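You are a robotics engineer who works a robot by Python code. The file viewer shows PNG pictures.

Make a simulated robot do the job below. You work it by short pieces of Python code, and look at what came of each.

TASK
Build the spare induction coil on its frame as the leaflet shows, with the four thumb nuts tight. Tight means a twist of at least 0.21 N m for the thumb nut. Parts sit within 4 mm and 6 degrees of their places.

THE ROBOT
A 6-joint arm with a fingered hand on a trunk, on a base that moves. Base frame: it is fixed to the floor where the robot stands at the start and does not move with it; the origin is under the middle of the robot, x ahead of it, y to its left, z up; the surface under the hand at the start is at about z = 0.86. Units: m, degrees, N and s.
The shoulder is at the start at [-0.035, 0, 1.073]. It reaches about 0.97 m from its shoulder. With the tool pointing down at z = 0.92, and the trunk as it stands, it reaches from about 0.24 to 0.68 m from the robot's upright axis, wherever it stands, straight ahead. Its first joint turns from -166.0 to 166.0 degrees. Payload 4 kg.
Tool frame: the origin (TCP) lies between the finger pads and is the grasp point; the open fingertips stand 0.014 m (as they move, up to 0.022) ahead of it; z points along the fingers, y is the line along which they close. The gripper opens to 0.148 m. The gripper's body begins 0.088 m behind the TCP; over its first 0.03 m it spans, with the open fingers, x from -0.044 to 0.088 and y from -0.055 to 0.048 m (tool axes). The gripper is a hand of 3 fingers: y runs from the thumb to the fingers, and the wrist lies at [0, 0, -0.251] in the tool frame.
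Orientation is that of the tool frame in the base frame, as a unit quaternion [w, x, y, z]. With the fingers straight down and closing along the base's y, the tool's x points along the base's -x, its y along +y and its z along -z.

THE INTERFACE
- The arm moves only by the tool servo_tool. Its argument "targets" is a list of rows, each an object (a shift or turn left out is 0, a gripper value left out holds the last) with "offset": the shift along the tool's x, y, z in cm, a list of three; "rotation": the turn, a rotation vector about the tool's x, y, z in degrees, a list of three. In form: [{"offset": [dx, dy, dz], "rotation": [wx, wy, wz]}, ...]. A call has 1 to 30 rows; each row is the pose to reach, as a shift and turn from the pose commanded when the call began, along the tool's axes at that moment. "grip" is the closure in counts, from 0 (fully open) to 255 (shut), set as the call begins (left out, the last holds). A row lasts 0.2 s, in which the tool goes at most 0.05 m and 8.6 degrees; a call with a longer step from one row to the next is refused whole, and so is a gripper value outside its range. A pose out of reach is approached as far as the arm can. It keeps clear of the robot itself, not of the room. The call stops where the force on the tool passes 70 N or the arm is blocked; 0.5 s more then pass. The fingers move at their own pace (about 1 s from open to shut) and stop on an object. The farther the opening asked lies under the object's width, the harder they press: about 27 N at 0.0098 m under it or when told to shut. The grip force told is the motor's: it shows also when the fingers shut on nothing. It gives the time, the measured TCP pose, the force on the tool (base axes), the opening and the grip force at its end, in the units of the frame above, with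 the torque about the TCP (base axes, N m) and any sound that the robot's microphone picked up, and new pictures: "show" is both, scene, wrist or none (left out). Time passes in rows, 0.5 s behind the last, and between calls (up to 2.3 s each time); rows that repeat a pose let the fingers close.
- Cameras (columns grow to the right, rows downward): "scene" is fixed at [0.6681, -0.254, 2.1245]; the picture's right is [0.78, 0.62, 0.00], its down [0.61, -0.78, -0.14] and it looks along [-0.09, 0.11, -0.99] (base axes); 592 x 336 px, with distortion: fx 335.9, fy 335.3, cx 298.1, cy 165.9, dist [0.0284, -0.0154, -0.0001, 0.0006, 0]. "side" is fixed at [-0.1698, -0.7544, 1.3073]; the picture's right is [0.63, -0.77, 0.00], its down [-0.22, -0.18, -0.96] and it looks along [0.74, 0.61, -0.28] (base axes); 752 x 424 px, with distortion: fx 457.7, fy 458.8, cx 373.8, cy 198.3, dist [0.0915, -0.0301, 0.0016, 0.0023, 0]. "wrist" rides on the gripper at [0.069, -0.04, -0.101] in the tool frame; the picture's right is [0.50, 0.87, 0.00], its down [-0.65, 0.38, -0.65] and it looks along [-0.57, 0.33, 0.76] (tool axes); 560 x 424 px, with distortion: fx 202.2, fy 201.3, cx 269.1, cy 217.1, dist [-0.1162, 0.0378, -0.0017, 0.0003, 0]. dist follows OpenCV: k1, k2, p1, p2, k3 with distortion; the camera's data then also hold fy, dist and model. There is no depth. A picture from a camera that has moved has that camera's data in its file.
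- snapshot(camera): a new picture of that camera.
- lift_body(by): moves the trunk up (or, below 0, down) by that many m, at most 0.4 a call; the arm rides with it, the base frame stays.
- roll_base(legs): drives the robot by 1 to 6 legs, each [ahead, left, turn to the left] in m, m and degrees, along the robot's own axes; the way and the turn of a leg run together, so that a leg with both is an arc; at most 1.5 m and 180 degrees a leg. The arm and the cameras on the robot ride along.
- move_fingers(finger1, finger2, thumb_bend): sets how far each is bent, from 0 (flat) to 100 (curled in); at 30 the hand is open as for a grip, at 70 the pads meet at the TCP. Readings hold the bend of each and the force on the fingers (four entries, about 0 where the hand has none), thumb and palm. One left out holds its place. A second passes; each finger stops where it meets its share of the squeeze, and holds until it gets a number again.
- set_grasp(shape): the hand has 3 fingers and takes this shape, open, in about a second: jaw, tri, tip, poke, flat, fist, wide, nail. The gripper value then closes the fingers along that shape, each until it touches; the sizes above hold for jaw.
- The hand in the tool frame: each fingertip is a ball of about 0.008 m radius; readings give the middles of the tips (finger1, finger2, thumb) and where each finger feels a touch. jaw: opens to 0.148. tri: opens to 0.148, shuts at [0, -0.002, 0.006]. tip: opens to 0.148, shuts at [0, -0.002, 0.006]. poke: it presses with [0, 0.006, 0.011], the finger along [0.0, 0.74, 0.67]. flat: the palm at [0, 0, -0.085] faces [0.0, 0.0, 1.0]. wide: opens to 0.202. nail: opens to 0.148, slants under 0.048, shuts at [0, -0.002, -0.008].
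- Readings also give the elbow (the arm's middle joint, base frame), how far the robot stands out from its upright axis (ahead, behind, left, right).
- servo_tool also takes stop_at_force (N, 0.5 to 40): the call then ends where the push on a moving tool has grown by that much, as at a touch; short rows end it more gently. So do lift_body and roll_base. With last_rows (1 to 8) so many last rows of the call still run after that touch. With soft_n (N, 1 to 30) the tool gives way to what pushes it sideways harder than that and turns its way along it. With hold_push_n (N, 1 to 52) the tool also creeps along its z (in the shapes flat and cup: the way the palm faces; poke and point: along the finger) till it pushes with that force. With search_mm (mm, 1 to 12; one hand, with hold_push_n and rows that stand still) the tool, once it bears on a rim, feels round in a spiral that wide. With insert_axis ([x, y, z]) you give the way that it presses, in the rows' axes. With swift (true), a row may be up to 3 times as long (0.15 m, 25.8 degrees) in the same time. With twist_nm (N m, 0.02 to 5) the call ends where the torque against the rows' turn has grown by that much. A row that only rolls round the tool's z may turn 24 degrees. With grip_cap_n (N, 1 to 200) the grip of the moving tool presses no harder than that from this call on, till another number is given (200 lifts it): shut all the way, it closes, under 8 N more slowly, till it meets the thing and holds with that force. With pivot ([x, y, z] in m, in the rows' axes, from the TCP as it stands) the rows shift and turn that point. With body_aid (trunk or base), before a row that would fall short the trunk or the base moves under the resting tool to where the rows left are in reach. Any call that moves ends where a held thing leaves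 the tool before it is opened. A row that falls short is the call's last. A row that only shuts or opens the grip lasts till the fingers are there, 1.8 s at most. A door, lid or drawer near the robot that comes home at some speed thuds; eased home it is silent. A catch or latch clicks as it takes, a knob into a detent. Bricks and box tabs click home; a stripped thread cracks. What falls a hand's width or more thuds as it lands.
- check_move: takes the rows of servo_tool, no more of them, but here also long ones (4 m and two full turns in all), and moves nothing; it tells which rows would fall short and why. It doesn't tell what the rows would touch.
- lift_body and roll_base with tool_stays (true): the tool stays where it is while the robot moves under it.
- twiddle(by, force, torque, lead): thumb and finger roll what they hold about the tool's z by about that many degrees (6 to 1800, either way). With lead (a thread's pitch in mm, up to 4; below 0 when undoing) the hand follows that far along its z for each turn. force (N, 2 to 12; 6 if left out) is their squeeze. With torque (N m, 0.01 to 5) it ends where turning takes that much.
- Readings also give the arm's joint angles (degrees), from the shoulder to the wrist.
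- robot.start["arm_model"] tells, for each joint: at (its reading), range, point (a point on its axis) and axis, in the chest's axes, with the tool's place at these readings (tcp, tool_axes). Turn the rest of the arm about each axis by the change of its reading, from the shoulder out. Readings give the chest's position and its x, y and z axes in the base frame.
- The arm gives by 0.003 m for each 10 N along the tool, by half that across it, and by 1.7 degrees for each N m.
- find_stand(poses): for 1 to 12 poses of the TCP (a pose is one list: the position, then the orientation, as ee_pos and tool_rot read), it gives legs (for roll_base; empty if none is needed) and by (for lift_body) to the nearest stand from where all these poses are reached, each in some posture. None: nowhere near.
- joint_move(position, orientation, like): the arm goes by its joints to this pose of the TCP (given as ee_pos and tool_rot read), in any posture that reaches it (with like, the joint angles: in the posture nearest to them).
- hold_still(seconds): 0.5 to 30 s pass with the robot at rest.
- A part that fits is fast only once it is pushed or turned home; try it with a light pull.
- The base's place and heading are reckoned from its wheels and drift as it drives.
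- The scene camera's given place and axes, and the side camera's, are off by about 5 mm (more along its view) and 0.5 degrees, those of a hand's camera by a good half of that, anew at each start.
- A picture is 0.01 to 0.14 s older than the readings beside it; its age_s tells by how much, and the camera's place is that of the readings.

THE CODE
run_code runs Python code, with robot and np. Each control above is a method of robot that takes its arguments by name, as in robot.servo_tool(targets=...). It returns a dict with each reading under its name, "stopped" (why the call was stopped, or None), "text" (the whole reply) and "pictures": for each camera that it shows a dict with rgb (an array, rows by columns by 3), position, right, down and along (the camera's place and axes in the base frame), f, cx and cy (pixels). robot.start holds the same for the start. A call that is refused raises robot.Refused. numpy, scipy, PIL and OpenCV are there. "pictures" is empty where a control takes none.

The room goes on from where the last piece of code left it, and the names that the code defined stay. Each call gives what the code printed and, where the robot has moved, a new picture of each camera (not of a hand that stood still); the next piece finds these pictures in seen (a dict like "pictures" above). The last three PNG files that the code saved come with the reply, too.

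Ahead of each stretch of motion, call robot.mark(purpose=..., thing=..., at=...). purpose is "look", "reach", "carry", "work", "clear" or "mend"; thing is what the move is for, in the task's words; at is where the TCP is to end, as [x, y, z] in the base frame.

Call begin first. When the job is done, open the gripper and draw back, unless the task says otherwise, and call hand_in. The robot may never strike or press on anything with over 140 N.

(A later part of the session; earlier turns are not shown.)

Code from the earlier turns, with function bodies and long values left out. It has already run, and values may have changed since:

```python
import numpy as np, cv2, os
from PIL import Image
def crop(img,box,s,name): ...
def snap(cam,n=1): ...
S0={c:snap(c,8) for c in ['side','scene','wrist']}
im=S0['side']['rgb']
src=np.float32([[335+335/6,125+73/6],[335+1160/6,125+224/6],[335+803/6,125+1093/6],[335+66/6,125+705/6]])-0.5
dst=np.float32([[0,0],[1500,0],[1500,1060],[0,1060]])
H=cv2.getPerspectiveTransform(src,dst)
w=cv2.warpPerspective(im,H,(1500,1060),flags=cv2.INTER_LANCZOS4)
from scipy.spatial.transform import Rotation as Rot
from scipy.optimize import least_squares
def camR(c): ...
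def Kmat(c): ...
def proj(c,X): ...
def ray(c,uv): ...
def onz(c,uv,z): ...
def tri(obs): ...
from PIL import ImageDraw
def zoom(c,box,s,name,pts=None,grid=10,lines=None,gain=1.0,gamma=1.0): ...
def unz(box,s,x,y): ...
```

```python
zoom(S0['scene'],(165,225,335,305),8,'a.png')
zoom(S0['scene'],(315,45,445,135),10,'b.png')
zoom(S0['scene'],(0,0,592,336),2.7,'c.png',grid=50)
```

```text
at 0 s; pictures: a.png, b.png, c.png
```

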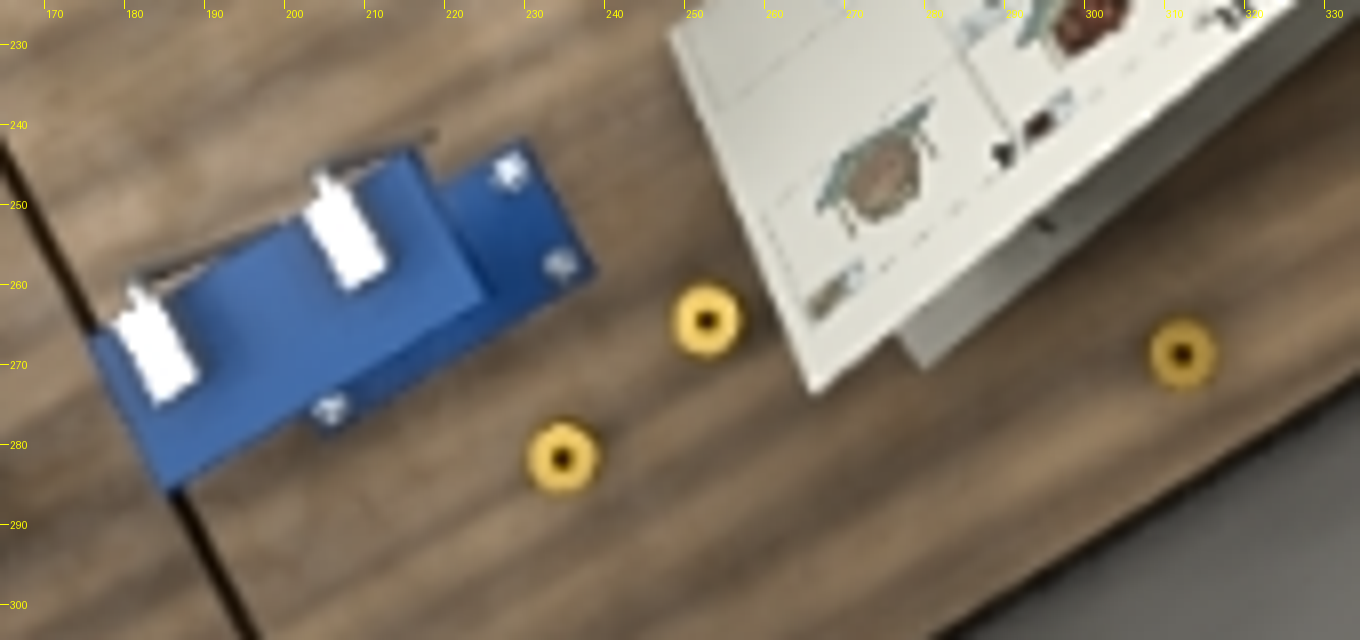

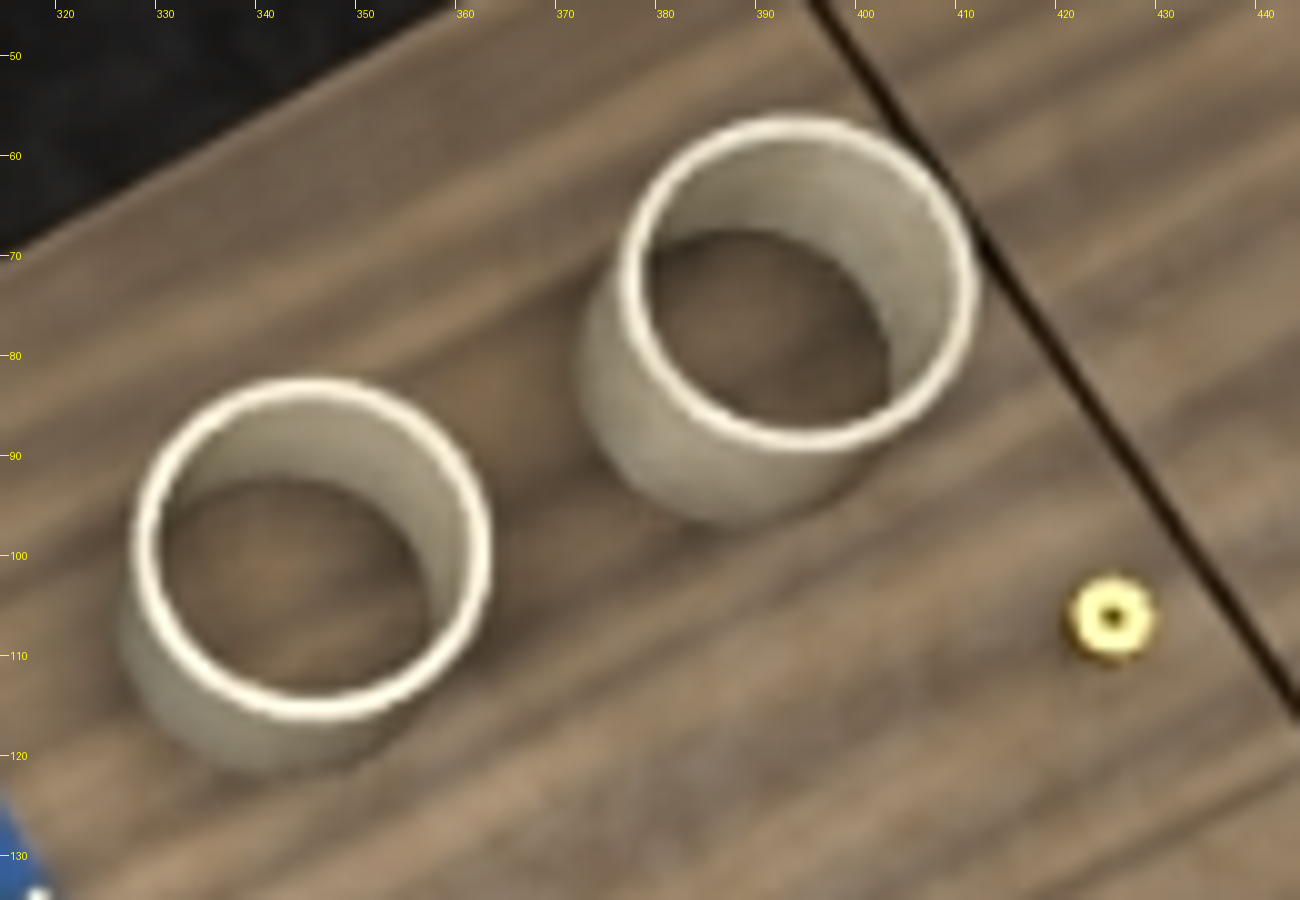

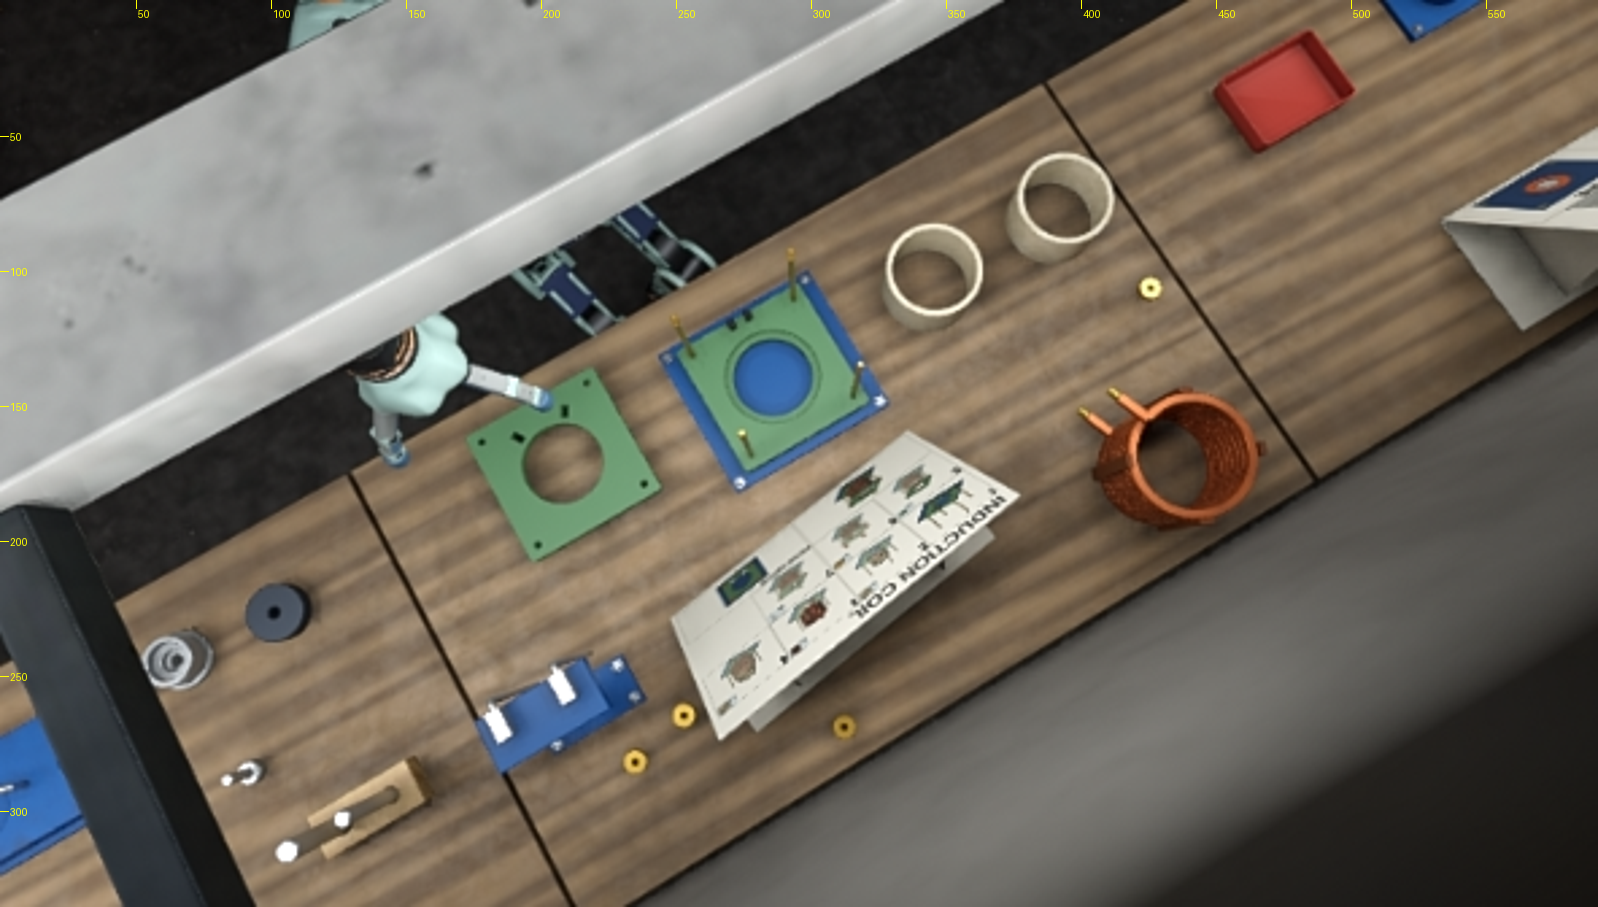

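```python
OBS=[]  # (camname, ptname, uv, sigma)
def add(cam,box,s,d,sig=0.35):
    for k,(x,y) in d.items(): OBS.append((cam,k,unz(box,s,x,y),sig))
add('scene',(235,80),10,dict(Af=(216,518),At=(148,378),Bf=(590,310),Bt=(580,130),Cf=(810,670),Ct=(838,549),Df=(436,890),Dt=(398,803),bA=(122,527),bB=(631,236),bC=(910,685),bD=(391,988)),0.4)
add('scene',(160,120),10,dict(hA=(184,438),hB=(572,218),hC=(786,593),hD=(393,819),sA=(320,421),sB=(492,324)),0.2)
add('side',(230,160),8,dict(Af=(401,1014),At=(360,294),Bf=(216,781),Bt=(173,149),Cf=(755,675),Ct=(737,88),Df=(996,874),Dt=(990,203),bA=(356,1155),bB=(115,812),bD=(1128,957),n1=(505,325)),0.4)
add('side',(260,285),7,dict(hA=(444,697),hB=(170,288),hC=(780,116),hD=(1145,447),sA=(445,534),sB=(319,361)),0.2)
add('wrist',(185,0),5,dict(hA=(404,137),hB=(642,517),hC=(355,740),hD=(103,454),sA=(440,295),sB=(546,455)),0.25)
add('wrist',(185,0),5,dict(Af=(722,808),At=(833,1022),Bf=(848,1010),Bt=(968,1240),Cf=(618,1132),Ct=(662,1365),Df=(468,970),Dt=(483,1202),bA=(720,722),bB=(893,1007),bD=(404,936),n1=(785,1419)),0.6)
add('scene',(390,90),10,dict(n1=(363,166),lt=(212,547),lb=(103,620)),0.3)
add('side',(230,160),8,dict(lt=(893,100),lb=(897,424)),0.6)
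add('scene',(165,225),8,dict(n2=(706,320),n3=(562,457),n4=(1182,353),L4=(669,33),L3=(813,396),r1=(510,170),r2=(561,264),r3=(330,408)),0.3)
add('side',(480,190),6,dict(n2=(319,644),n3=(596,755),n4=(188,384),r1=(195,815),r2=(313,772),r3=(676,990)),0.4)
add('side',(335,125),6,dict(L1=(335,73),L3=(1160,224),L4=(803,1093),L2=(66,705)),0.5)
add('scene',(150,40),4,dict(L1=(912,573),L2=(745,478)),0.6)
add('wrist',(120,130),5,dict(L3=(90,610),L4=(372,183),L2=(878,540),n2=(183,252),r1=(217,82)),0.7)
zoom(S0['side'],(250,0,400,110),8,'a.png')
r0=robot.start
def Rq(q): return Rot.from_quat([q[1],q[2],q[3],q[0]]).as_matrix()
def qR(R):
    q=Rot.from_matrix(R).as_quat(); return [float(q[3]),float(q[0]),float(q[1]),float(q[2])]
tips=np.array(r0['ee_pos'])+np.array(r0['fingertips'])@Rq(r0['tool_rot']).T
print(tips, proj(S0['side'],tips), proj(S0['scene'],tips), proj(S0['wrist'],tips))
zoom(S0['side'],(250,0,400,110),8,'a.png',pts=proj(S0['side'],tips))
zoom(S0['wrist'],(0,0,560,424),2.5,'b.png',pts=proj(S0['wrist'],tips),grid=50)
names=sorted(set(o[1] for o in OBS))
for n in names:
    ob=[(S0[c],uv) for c,k,uv,s in OBS if k==n]
    if len(ob)>1: print(n,*tri(ob))
```

```text
[[ 0.2187 -0.2665  1.2704]
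 [ 0.3608 -0.2661  1.2702]
 [ 0.2897 -0.3899  1.2709]] [[271.9064  94.484 ]
 [346.2114  90.3977]
 [380.7657  95.5173]] [[160.5531 111.1018]
 [202.0834 143.9669]
 [149.1414 164.1544]] [[395.2713 144.0476]
 [269.6715 271.7401]
 [142.667  144.1157]]
Af [ 0.3444 -0.1027  0.8933] [array([-0.58, -2.53]), array([1.94, 1.21]), array([-2.12,  1.04])]
At [ 0.3448 -0.1017  1.0749] [array([-0.58, -2.9 ]), array([1.66, 0.83]), array([-3.34,  0.54])]
Bf [0.4045 0.0489 0.8937] [array([-0.41, -2.7 ]), array([1.88, 0.56]), array([-2.05,  0.19])]
Bt [0.4037 0.0489 1.0761] [array([-0.45, -2.48]), array([1.09, 0.15]), array([-2.63, -0.25])]
Cf [ 0.5573 -0.0091  0.8919] [array([-0.08, -2.42]), array([1.66, 0.64]), array([-1.47,  0.21])]
Ct [ 0.557  -0.0093  1.0738] [array([-0.08, -2.09]), array([1.61, 0.43]), array([-1.1 , -0.05])]
Df [ 0.4987 -0.1608  0.8906] [array([-0.24, -2.53]), array([2.65, 1.38]), array([-1.16,  0.92])]
Dt [ 0.4974 -0.1607  1.0744] [array([-0.21, -2.37]), array([2.02, 1.34]), array([-1.42,  0.93])]
L1 [ 0.7925 -0.0302  1.127 ] [array([1.88, 0.2 ]), array([ 0.04, -1.67])]
L2 [0.6464 0.0041 0.8661] [array([1.14, 0.59]), array([-0.01, -1.94]), array([-1.15,  0.25])]
L3 [ 0.6911 -0.4377  1.1116] [array([-0.94, -4.57]), array([2.53, 8.86]), array([-4.5 ,  8.47])]
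L4 [ 0.5505 -0.4032  0.8664] [array([-0.18, -2.07]), array([3.23, 1.68]), array([-0.42,  1.47])]
bA [ 0.3129 -0.1253  0.8765] [array([-0.81, -2.78]), array([2.61, 1.59]), array([-2.1 ,  1.49])]
bB [0.3949 0.0854 0.8776] [array([-0.52, -2.64]), array([1.43, 0.58]), array([-2.29,  0.34])]
bD [ 0.5066 -0.1993  0.875 ] [array([-0.3 , -2.45]), array([2.57, 1.65]), array([-1.13,  1.24])]
hA [ 0.1952 -0.3755  0.8981] [array([-0.87, -2.89]), array([3.98, 2.06]), array([-2.41,  3.26])]
hB [ 0.2542 -0.2241  0.8978] [array([-0.73, -2.61]), array([2.67, 1.48]), array([-2.31,  1.67])]
hC [ 0.4076 -0.2825  0.8955] [array([-0.38, -2.54]), array([2.97, 1.82]), array([-1.37,  1.54])]
hD [ 0.3478 -0.4345  0.8957] [array([-0.56, -2.69]), array([4.24, 2.44]), array([-1.09,  2.68])]
lb [0.8199 0.1759 0.8683] [array([-0.04, -1.65]), array([2.  , 0.33])]
lt [0.8187 0.1749 0.9975] [array([-0.04, -1.53]), array([1.7 , 0.31])]
n1 [0.7922 0.378  0.8763] [array([0.61, 0.57]), array([-0.82,  0.28]), array([-0.19, -1.6 ])]
n2 [ 0.6447 -0.4888  0.8771] [array([-0.25, -2.37]), array([3.97, 2.24]), array([-0.23,  2.11])]
n3 [ 0.6356 -0.5727  0.8794] [array([ 0.7 , -1.89]), array([ 4.19, -0.08])]
n4 [ 0.8243 -0.3679  0.8787] [array([ 0.37, -1.72]), array([ 2.7 , -0.06])]
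r1 [ 0.5327 -0.4947  0.871 ] [array([-0.31, -2.2 ]), array([3.38, 2.45]), array([-0.62,  2.27])]
r2 [ 0.5811 -0.5108  0.8738] [array([ 0.55, -1.79]), array([3.9 , 0.04])]
r3 [ 0.5402 -0.621   0.8731] [array([ 0.9 , -2.17]), array([5.66, 0.05])]
sA [ 0.23   -0.34    0.8974] [array([-0.88, -2.84]), array([3.48, 2.09]), array([-2.35,  2.84])]
sB [ 0.2562 -0.273   0.897 ] [array([-0.82, -2.76]), array([2.95, 1.84]), array([-2.36,  2.2 ])]
at 0 s; pictures: a.png, b.png
```

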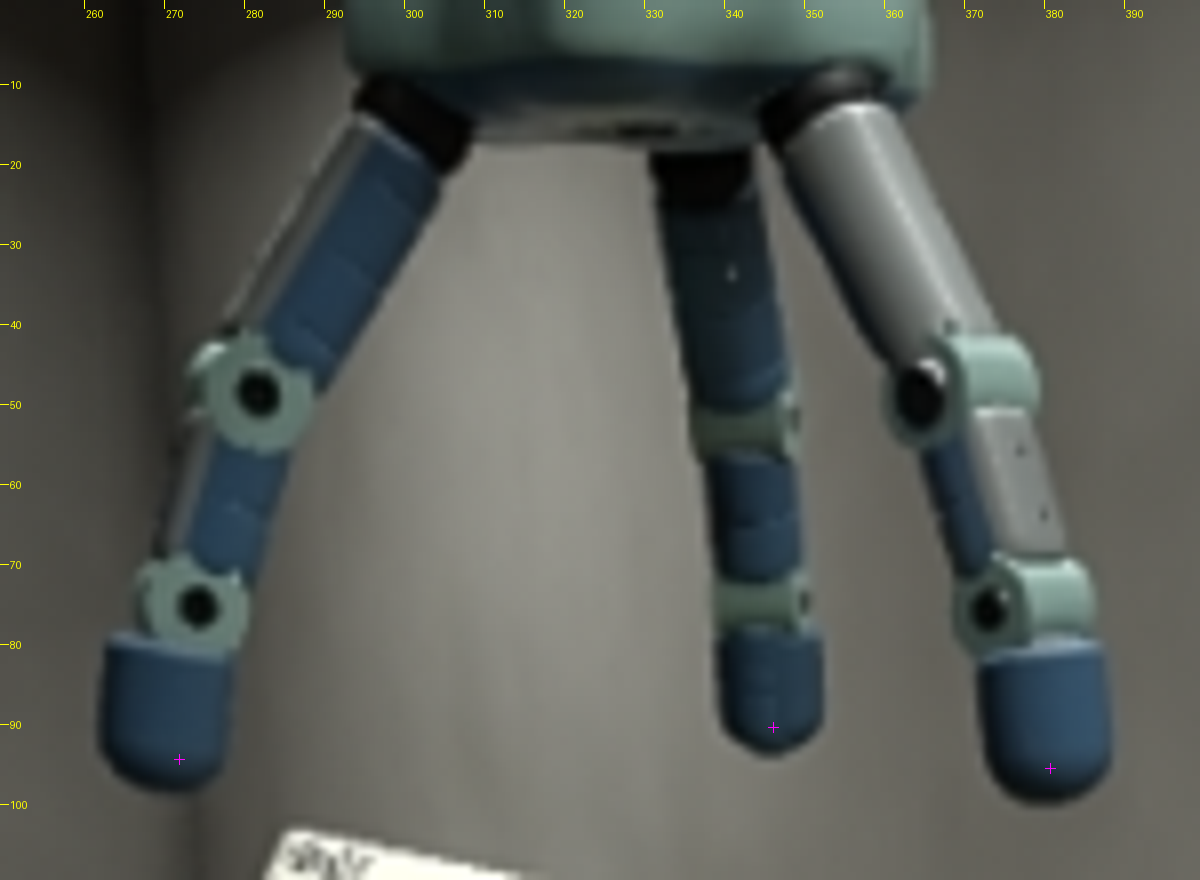

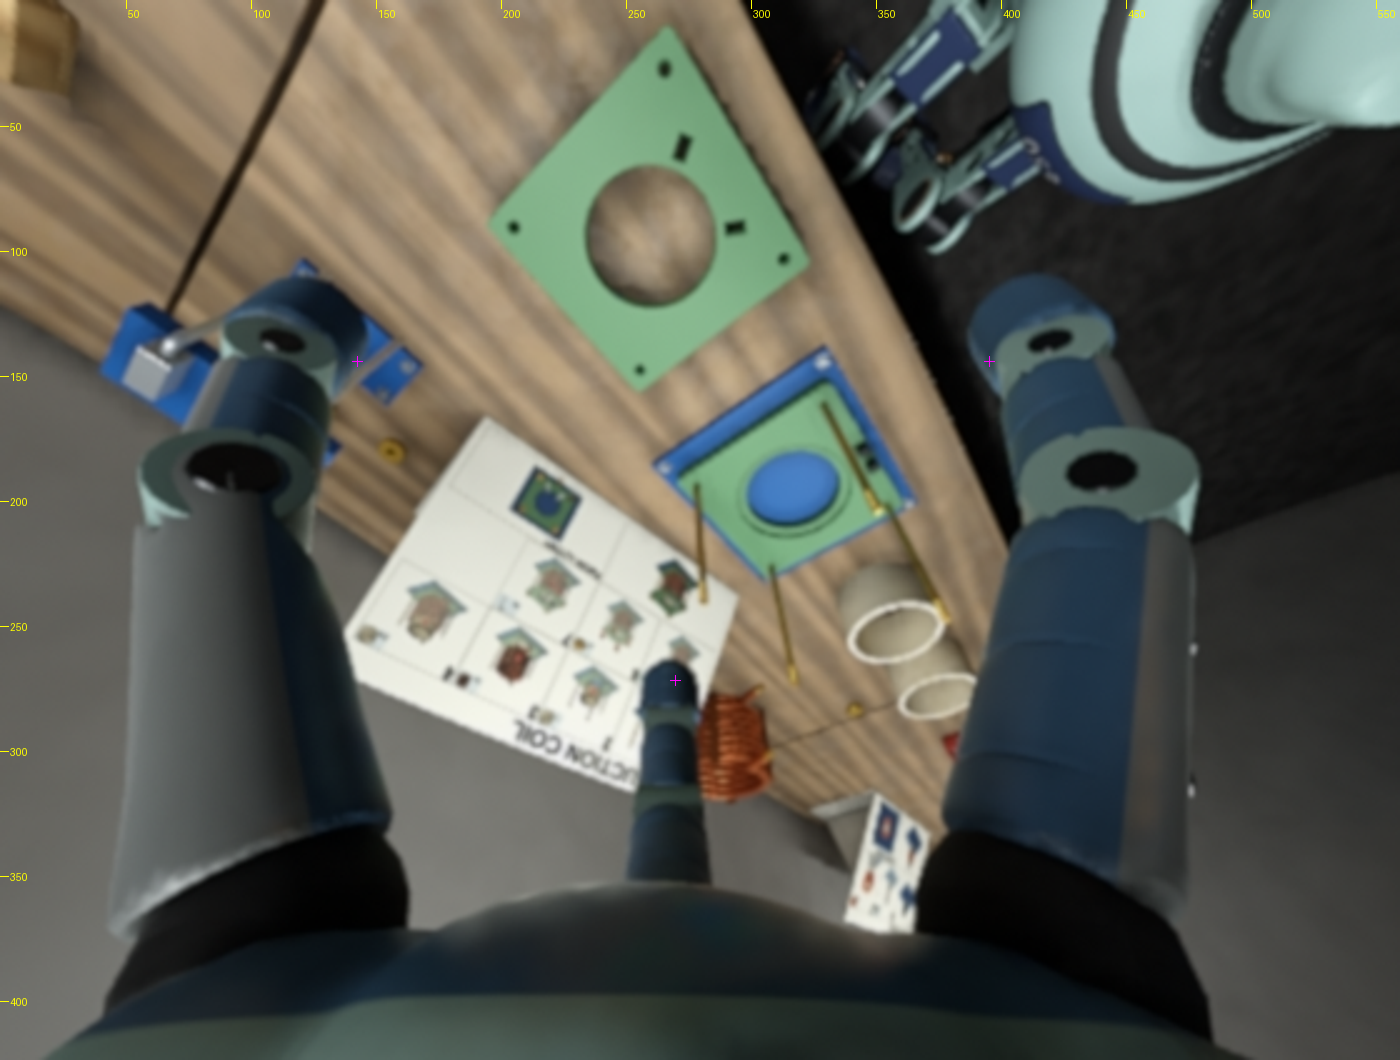

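```python
OBS=[o for o in OBS if not (o[0]=='wrist' and o[1]=='L3')]
def adj(c,p):
    q=dict(c); R=camR(c); R2=Rot.from_rotvec(p[3:6]).as_matrix()@R   # rotation in the camera's own axes
    q['position']=np.asarray(c['position'])+p[:3]@R
    q['right'],q['down'],q['along']=R2
    return q
VIEWS={'scene':('scene',S0['scene']),'side':('side',S0['side']),'wrist':('wrist',S0['wrist'])}
def bundle(OBS,extra=None,verbose=True):
    names=sorted(n for n in set(o[1] for o in OBS) if sum(o[1]==n for o in OBS)>1)
    X0=np.array([tri([(VIEWS[c][1],uv) for c,k,uv,s in OBS if k==n])[0] for n in names])
    ci={'scene':0,'side':1,'wrist':2}
    sp=np.array([[.004,.004,.008]+[np.radians(.45)]*3]*2+[[.002,.002,.004]+[np.radians(.27)]*3])
    idx={n:i for i,n in enumerate(names)}
    byv={}
    for c,k,uv,s in OBS:
        if k in idx: byv.setdefault(c,[]).append((idx[k],uv,s))
    def res(x):
        cp=x[:18].reshape(3,6); X=x[18:].reshape(-1,3); r=[(cp/sp).ravel()]
        for v,L in byv.items():
            cam=adj(VIEWS[v][1],cp[ci[VIEWS[v][0]]])
            r.append(((proj(cam,X[[l[0] for l in L]])-np.array([l[1] for l in L]))/np.array([l[2] for l in L])[:,None]).ravel())
        G=lambda n:X[idx[n]]
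        e=[]
        for a in 'ABCD': e+=list((G(a+'t')-G(a+'f'))[:2]/0.0003)
        for grp in (['At','Bt','Ct','Dt'],['Af','Bf','Cf','Df'],['hA','hB','hC','hD','sA','sB'],['bA','bB','bD'],['n1','n2','n3','n4']):
            z=np.array([G(n)[2] for n in grp]); e+=list((z-z.mean())/0.0003)
        if extra: e+=list(extra(G))
        r.append(np.array(e)); return np.concatenate(r)
    s=least_squares(res,np.r_[np.zeros(18),X0.ravel()],x_scale=0.001,loss='soft_l1',f_scale=2)
    cp=s.x[:18].reshape(3,6); X=dict(zip(names,s.x[18:].reshape(-1,3)))
    cov=np.linalg.inv(s.jac.T@s.jac); sd=np.sqrt(np.diag(cov))
    if verbose:
        print('cost',s.cost,len(s.fun)); print(np.c_[cp[:,:3]*1000,np.degrees(cp[:,3:])])
        for i,n in enumerate(names): print(n,X[n],np.round(sd[18+3*i:21+3*i]*1000,1))
    return cp,X
CP,X=bundle(OBS)
for a,b in ['AB','BC','CD','DA']: print(a,b,np.linalg.norm(X[a+'t']-X[b+'t']),np.linalg.norm(X['h'+a]-X['h'+b]),np.degrees(np.arctan2(*(X[b+'t']-X[a+'t'])[[1,0]])),np.degrees(np.arctan2(*(X['h'+b]-X['h'+a])[[1,0]])))
```

```text
cost 18.014192876023223 211
[[-1.246  -2.9273  1.3221 -0.4218  0.2134 -0.3673]
 [ 1.994   0.986  -5.1723 -0.165   0.0123 -0.0495]
 [-0.1042  0.6123  1.4137  0.1255  0.1113  0.0444]]
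Af [ 0.3415 -0.1019  0.8977] [2.8 2.9 4.3]
At [ 0.3415 -0.1018  1.0792] [2.8 2.9 3.3]
Bf [0.4012 0.0492 0.8977] [3.2 3.7 4.3]
Bt [0.4012 0.0492 1.0793] [3.2 3.7 3.3]
Cf [ 0.552  -0.0109  0.8977] [3.6 3.5 4.3]
Ct [ 0.552  -0.0109  1.0791] [3.6 3.5 3.3]
Df [ 0.4927 -0.1614  0.8976] [3.2 2.8 4.3]
Dt [ 0.4927 -0.1614  1.0793] [3.2 2.8 3.3]
L1 [ 0.785  -0.032   1.1318] [4.8 3.8 3.6]
L2 [0.6405 0.0014 0.8726] [4.5 4.1 4.8]
L3 [ 0.6883 -0.4369  1.131 ] [3.7 2.8 3.3]
L4 [ 0.543  -0.4025  0.8733] [3.4 2.7 4.5]
bA [ 0.3091 -0.1245  0.8818] [2.9 3.  4.4]
bB [0.3919 0.0855 0.8818] [3.4 4.2 4.4]
bD [ 0.5009 -0.1996  0.8818] [3.4 2.9 4.4]
hA [ 0.1917 -0.3734  0.9013] [2.7 2.3 4.2]
hB [ 0.2511 -0.2225  0.9014] [2.7 2.5 4.2]
hC [ 0.4026 -0.2819  0.9013] [2.9 2.5 4.2]
hD [ 0.3427 -0.4328  0.9012] [2.7 2.4 4.2]
lb [0.8119 0.1731 0.8749] [5.4 5.2 5.2]
lt [0.8113 0.1722 1.0035] [5.2 5.  4.4]
n1 [0.7864 0.3732 0.8844] [5.5 6.4 4.5]
n2 [ 0.6362 -0.4873  0.8845] [3.8 2.9 4.4]
n3 [ 0.6232 -0.5722  0.8844] [3.7 3.2 4.4]
n4 [ 0.8122 -0.3688  0.8844] [4.7 3.1 4.5]
r1 [ 0.5255 -0.4935  0.8782] [3.3 2.8 4.5]
r2 [ 0.5698 -0.5106  0.8788] [3.5 2.9 4.5]
r3 [ 0.5275 -0.6196  0.8784] [3.4 3.2 4.5]
sA [ 0.2264 -0.3382  0.9013] [2.6 2.3 4.2]
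sB [ 0.2526 -0.2716  0.9012] [2.7 2.4 4.2]
A B 0.16240058687335632 0.16220318700511074 68.45414356806558 68.49364895608332
B C 0.16237833119505224 0.16271120893308688 -21.731783144829006 -21.39035860112663
C D 0.16176757426098012 0.1624169047524204 -111.51863425201034 -111.651507815964
D A 0.16245435565884503 0.1622994368123869 158.49158238656213 158.53466630407587
at 0 s; pictures: none, as the robot has not moved
```

```python
SC=adj(S0['scene'],CP[0]); SD=adj(S0['side'],CP[1]); W0=adj(S0['wrist'],CP[2])
def circ(c,r,z,n=72):
    a=np.linspace(0,2*np.pi,n+1); return np.c_[c[0]+r*np.cos(a),c[1]+r*np.sin(a),np.full(n+1,z)]
def fitcirc(obs,x0,fix={}):
    # obs: list (cam, uv array); unknown cx,cy,r,z
    def res(x):
        r=[]
        for c,uv in obs:
            P=proj(c,circ(x[:2],x[2],x[3],720))
            for p in uv:
                d=P-p; i=np.argmin((d**2).sum(1)); i=min(i,719); t=P[i+1]-P[i]; t/=np.linalg.norm(t)
                r.append(d[i][0]*t[1]-d[i][1]*t[0])
        for k,v in fix.items(): r.append((x[k]-v)/1e-5)
        return np.array(r)
    s=least_squares(res,x0,x_scale=0.001,diff_step=1e-4); return s.x,np.round(s.fun,2)
U=lambda box,s,L:np.array([unz(box,s,*p) for p in L])
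# liner 1 rim midline
l1,e=fitcirc([(SC,U((315,45),10,[(143,545),(310,387),(480,545),(315,709)])),(SD,U((230,160),8,[(92,425),(300,355),(482,400),(270,464)])),(W0,U((185,0),5,[(778,1283),(890,1208),(960,1245),(850,1322)]))],[0.55,0.19,0.06,0.95]);print(l1,e)
l2,e=fitcirc([(SC,U((315,45),10,[(631,275),(795,127),(968,285),(805,441)])),(SD,U((230,160),8,[(310,250),(170,220),(100,303)])),(W0,U((185,0),5,[(878,1408),(990,1353),(930,1433)]))],[0.6,0.37,0.06,0.95]);print(l2,e)
# coil top turn
co,e=fitcirc([(SC,U((390,90),10,[(298,780),(525,572),(743,790),(525,1003)])),(SD,U((230,160),8,[(1080,22)]))],[0.9,0.15,0.07,1.0],fix={3:1.0035});print(co,e)
# seat and bore
se,e=fitcirc([(SC,U((235,80),10,[(335,600),(515,422),(695,595),(515,770)])),(SD,U((230,160),8,[(346,850),(630,734),(847,820)]))],[0.447,-0.056,0.065,0.8977],fix={3:0.8977});print(se,e)
bo,e=fitcirc([(SD,U((230,160),8,[(630,768),(800,835),(560,934),(412,895)]))],[0.447,-0.056,0.055,0.893],fix={0:0.4468,1:-0.0562});print(bo,e)
pb,e=fitcirc([(SD,U((260,285),7,[(390,380),(645,232),(886,370),(635,516)]))],[0.297,-0.327,0.055,0.9013],fix={3:0.9013});print(pb,e)
ZT=0.8715
L=[circ(l1,l1[2]+d,z) for d in (.0035,-.0035) for z in (l1[3],ZT)]+[circ(l2,l2[2]+d,z) for d in (.0035,-.0035) for z in (l2[3],ZT)]+[circ(co,co[2]+d,z) for d in (.005,-.005) for z in (co[3],ZT)]
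zoom(SD,(210,150,390,270),8,'a.png',lines=[proj(SD,l) for l in L])
zoom(SC,(315,45,480,205),8,'b.png',lines=[proj(SC,l) for l in L])
```

```text
[0.5359 0.186  0.0616 0.9476] [-0.07 -0.17 -0.15 -0.1  -0.08 -0.34  0.17 -0.09 -0.02 -0.06  0.41  0.27]
[0.617  0.3761 0.0609 0.948 ] [ 0.27  0.01  0.09 -0.05 -0.02 -0.33  0.04  0.02 -0.47  0.09]
[0.9388 0.1677 0.0732 1.0035] [ 0.01  0.03  0.23 -0.03 -1.17 -0.  ]
[ 0.4471 -0.0567  0.067   0.8977] [-0.09 -0.08  0.22 -0.1   0.09 -0.46  0.1  -0.  ]
[ 0.4468 -0.0562  0.0544  0.8917] [-0.14  0.18 -0.01 -0.15  0.   -0.  ]
[ 0.2969 -0.3282  0.0553  0.9013] [ 0.01 -0.02  0.01 -0.02  0.  ]
at 0 s; pictures: a.png, b.png
```

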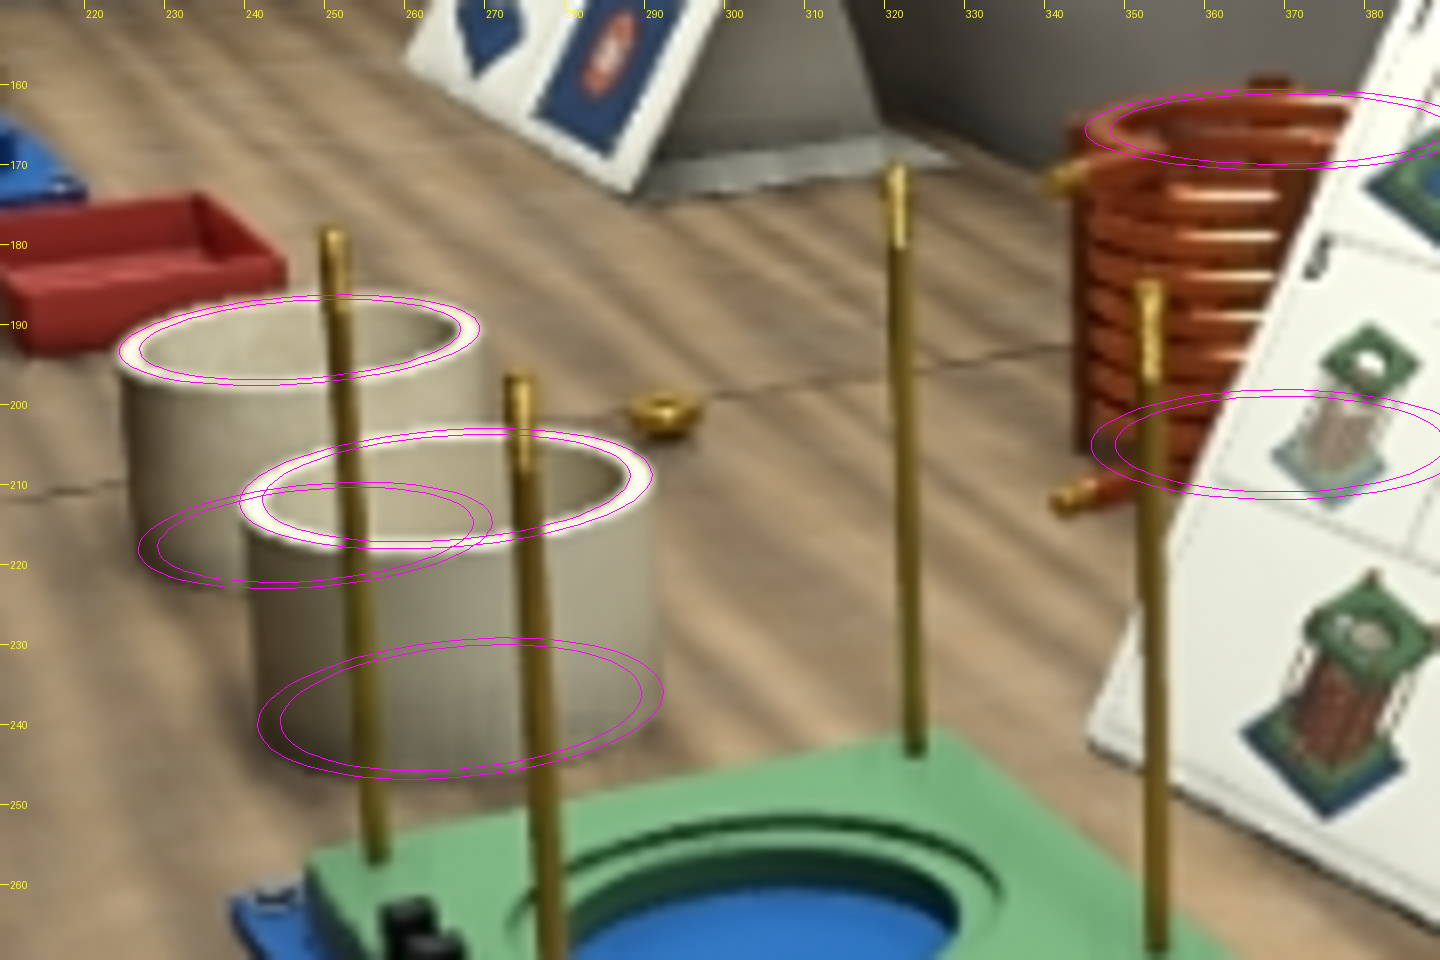

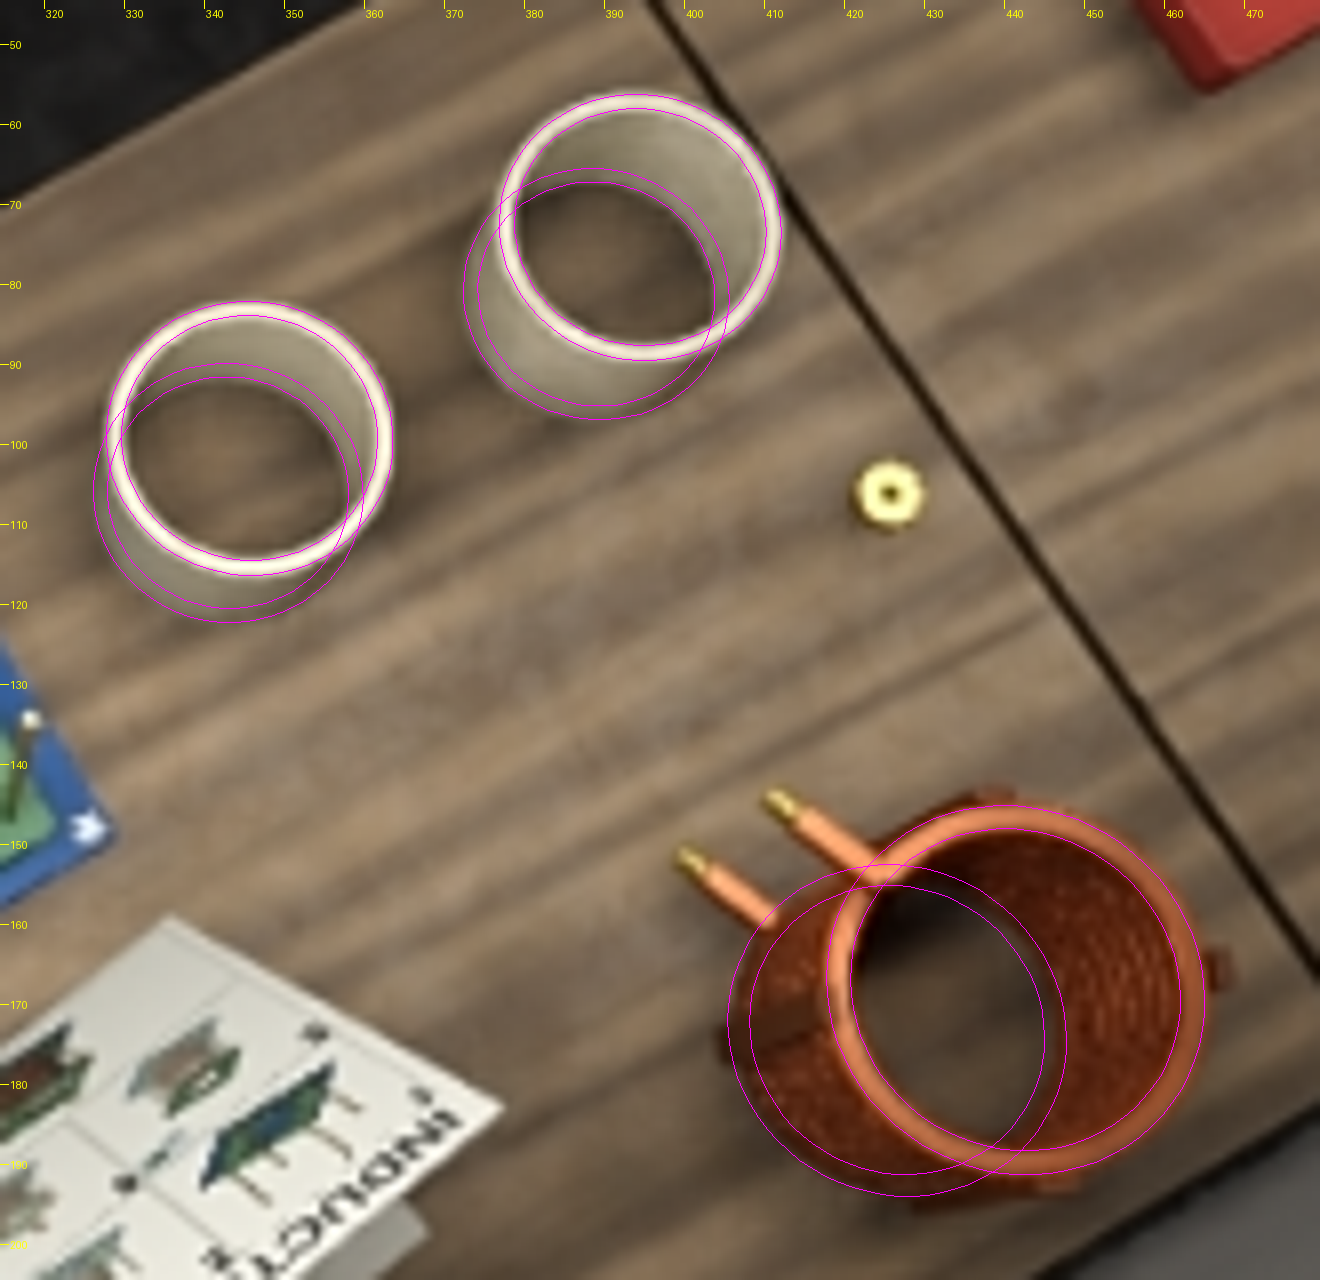

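```python
TH=np.radians(-21.5); uu=np.array([np.cos(TH),np.sin(TH),0]); vv=np.array([-np.sin(TH),np.cos(TH),0]); zz=np.array([0,0,1.])
def uv_(p): p=np.asarray(p,float); return np.array([p[:2]@uu[:2],p[:2]@vv[:2]])
def Rdown(yaw):  # tool y axis at base heading 'yaw' (deg); start = 90
    a=np.radians(yaw); y=np.array([np.cos(a),np.sin(a),0]); z=-zz; return np.c_[np.cross(y,z),y,z]
FC=np.mean([X[a+'t'] for a in 'ABCD'],0); PC=np.mean([X['h'+a] for a in 'ABCD'],0)
pts=dict(frame=FC,l1=[*l1[:2],0.94],l2=[*l2[:2],0.94],coil=[*co[:2],0.99],plate=PC,n1=X['n1'],n2=X['n2'],n3=X['n3'],n4=X['n4'])
for k,p in pts.items():
    r=robot.find_stand(poses=[list(map(float,p))+qR(Rdown(90))])
    print(k,np.round(p,3),uv_(p),r['text'] if isinstance(r,dict) else r)
for k in ['L1','L2','L3','L4','r1','r2','r3']: print(k,uv_(X[k]),X[k][2])
e=onz(SC,[(60,218),(130,175),(387,31),(230,336),(488,178)],ZT); print([uv_(p) for p in e])
zoom(SD,(0,0,280,424),3.3,'a.png',grid=20,gamma=0.6)
zoom(SC,(90,0,300,150),6,'b.png',grid=20,gamma=0.6)
zoom(W0,(290,0,560,220),5,'c.png',grid=20,gamma=0.6)
```

```text
frame [ 0.447 -0.056  1.079] [0.4364 0.1114] legs: []
by: 0.0
l1 [0.536 0.186 0.94 ] [0.4305 0.3695] legs: [[0.075, 0.0, 0.0]]
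by: 0.0
l2 [0.617 0.376 0.94 ] [0.4362 0.576 ] legs: [[0.15, 0.15, 0.0]]
by: 0.0
coil [0.939 0.168 0.99 ] [0.812  0.5001] legs: None
by: None
plate [ 0.297 -0.328  0.901] [ 0.3965 -0.196 ] legs: []
by: 0.0
n1 [0.786 0.373 0.884] [0.5949 0.6354] legs: [[0.3, 0.225, 0.0]]
by: -0.1
n2 [ 0.636 -0.487  0.884] [ 0.7705 -0.2202] legs: [[0.225, -0.075, 0.0]]
by: -0.1
n3 [ 0.623 -0.572  0.884] [ 0.7896 -0.304 ] legs: [[0.15, -0.15, 0.0]]
by: -0.1
n4 [ 0.812 -0.369  0.884] [ 0.8909 -0.0454] legs: None
by: None
L1 [0.7421 0.2579] 1.1318281817465523
L2 [0.5954 0.2361] 0.8726167454649391
L3 [ 0.8005 -0.1542] 1.1310007434347267
L4 [ 0.6527 -0.1755] 0.8732832175313471
r1 [ 0.6698 -0.2666] 0.8782426100913387
r2 [ 0.7173 -0.2663] 0.878761111267072
r3 [ 0.7179 -0.3832] 0.8784341030273566
[array([ 0.2675, -0.7483]), array([ 0.2541, -0.4588]), array([0.2552, 0.6823]), array([ 0.9407, -0.4084]), array([0.9418, 0.6841])]
at 0 s; pictures: scene, wrist, side, a.png, b.png, c.png
```

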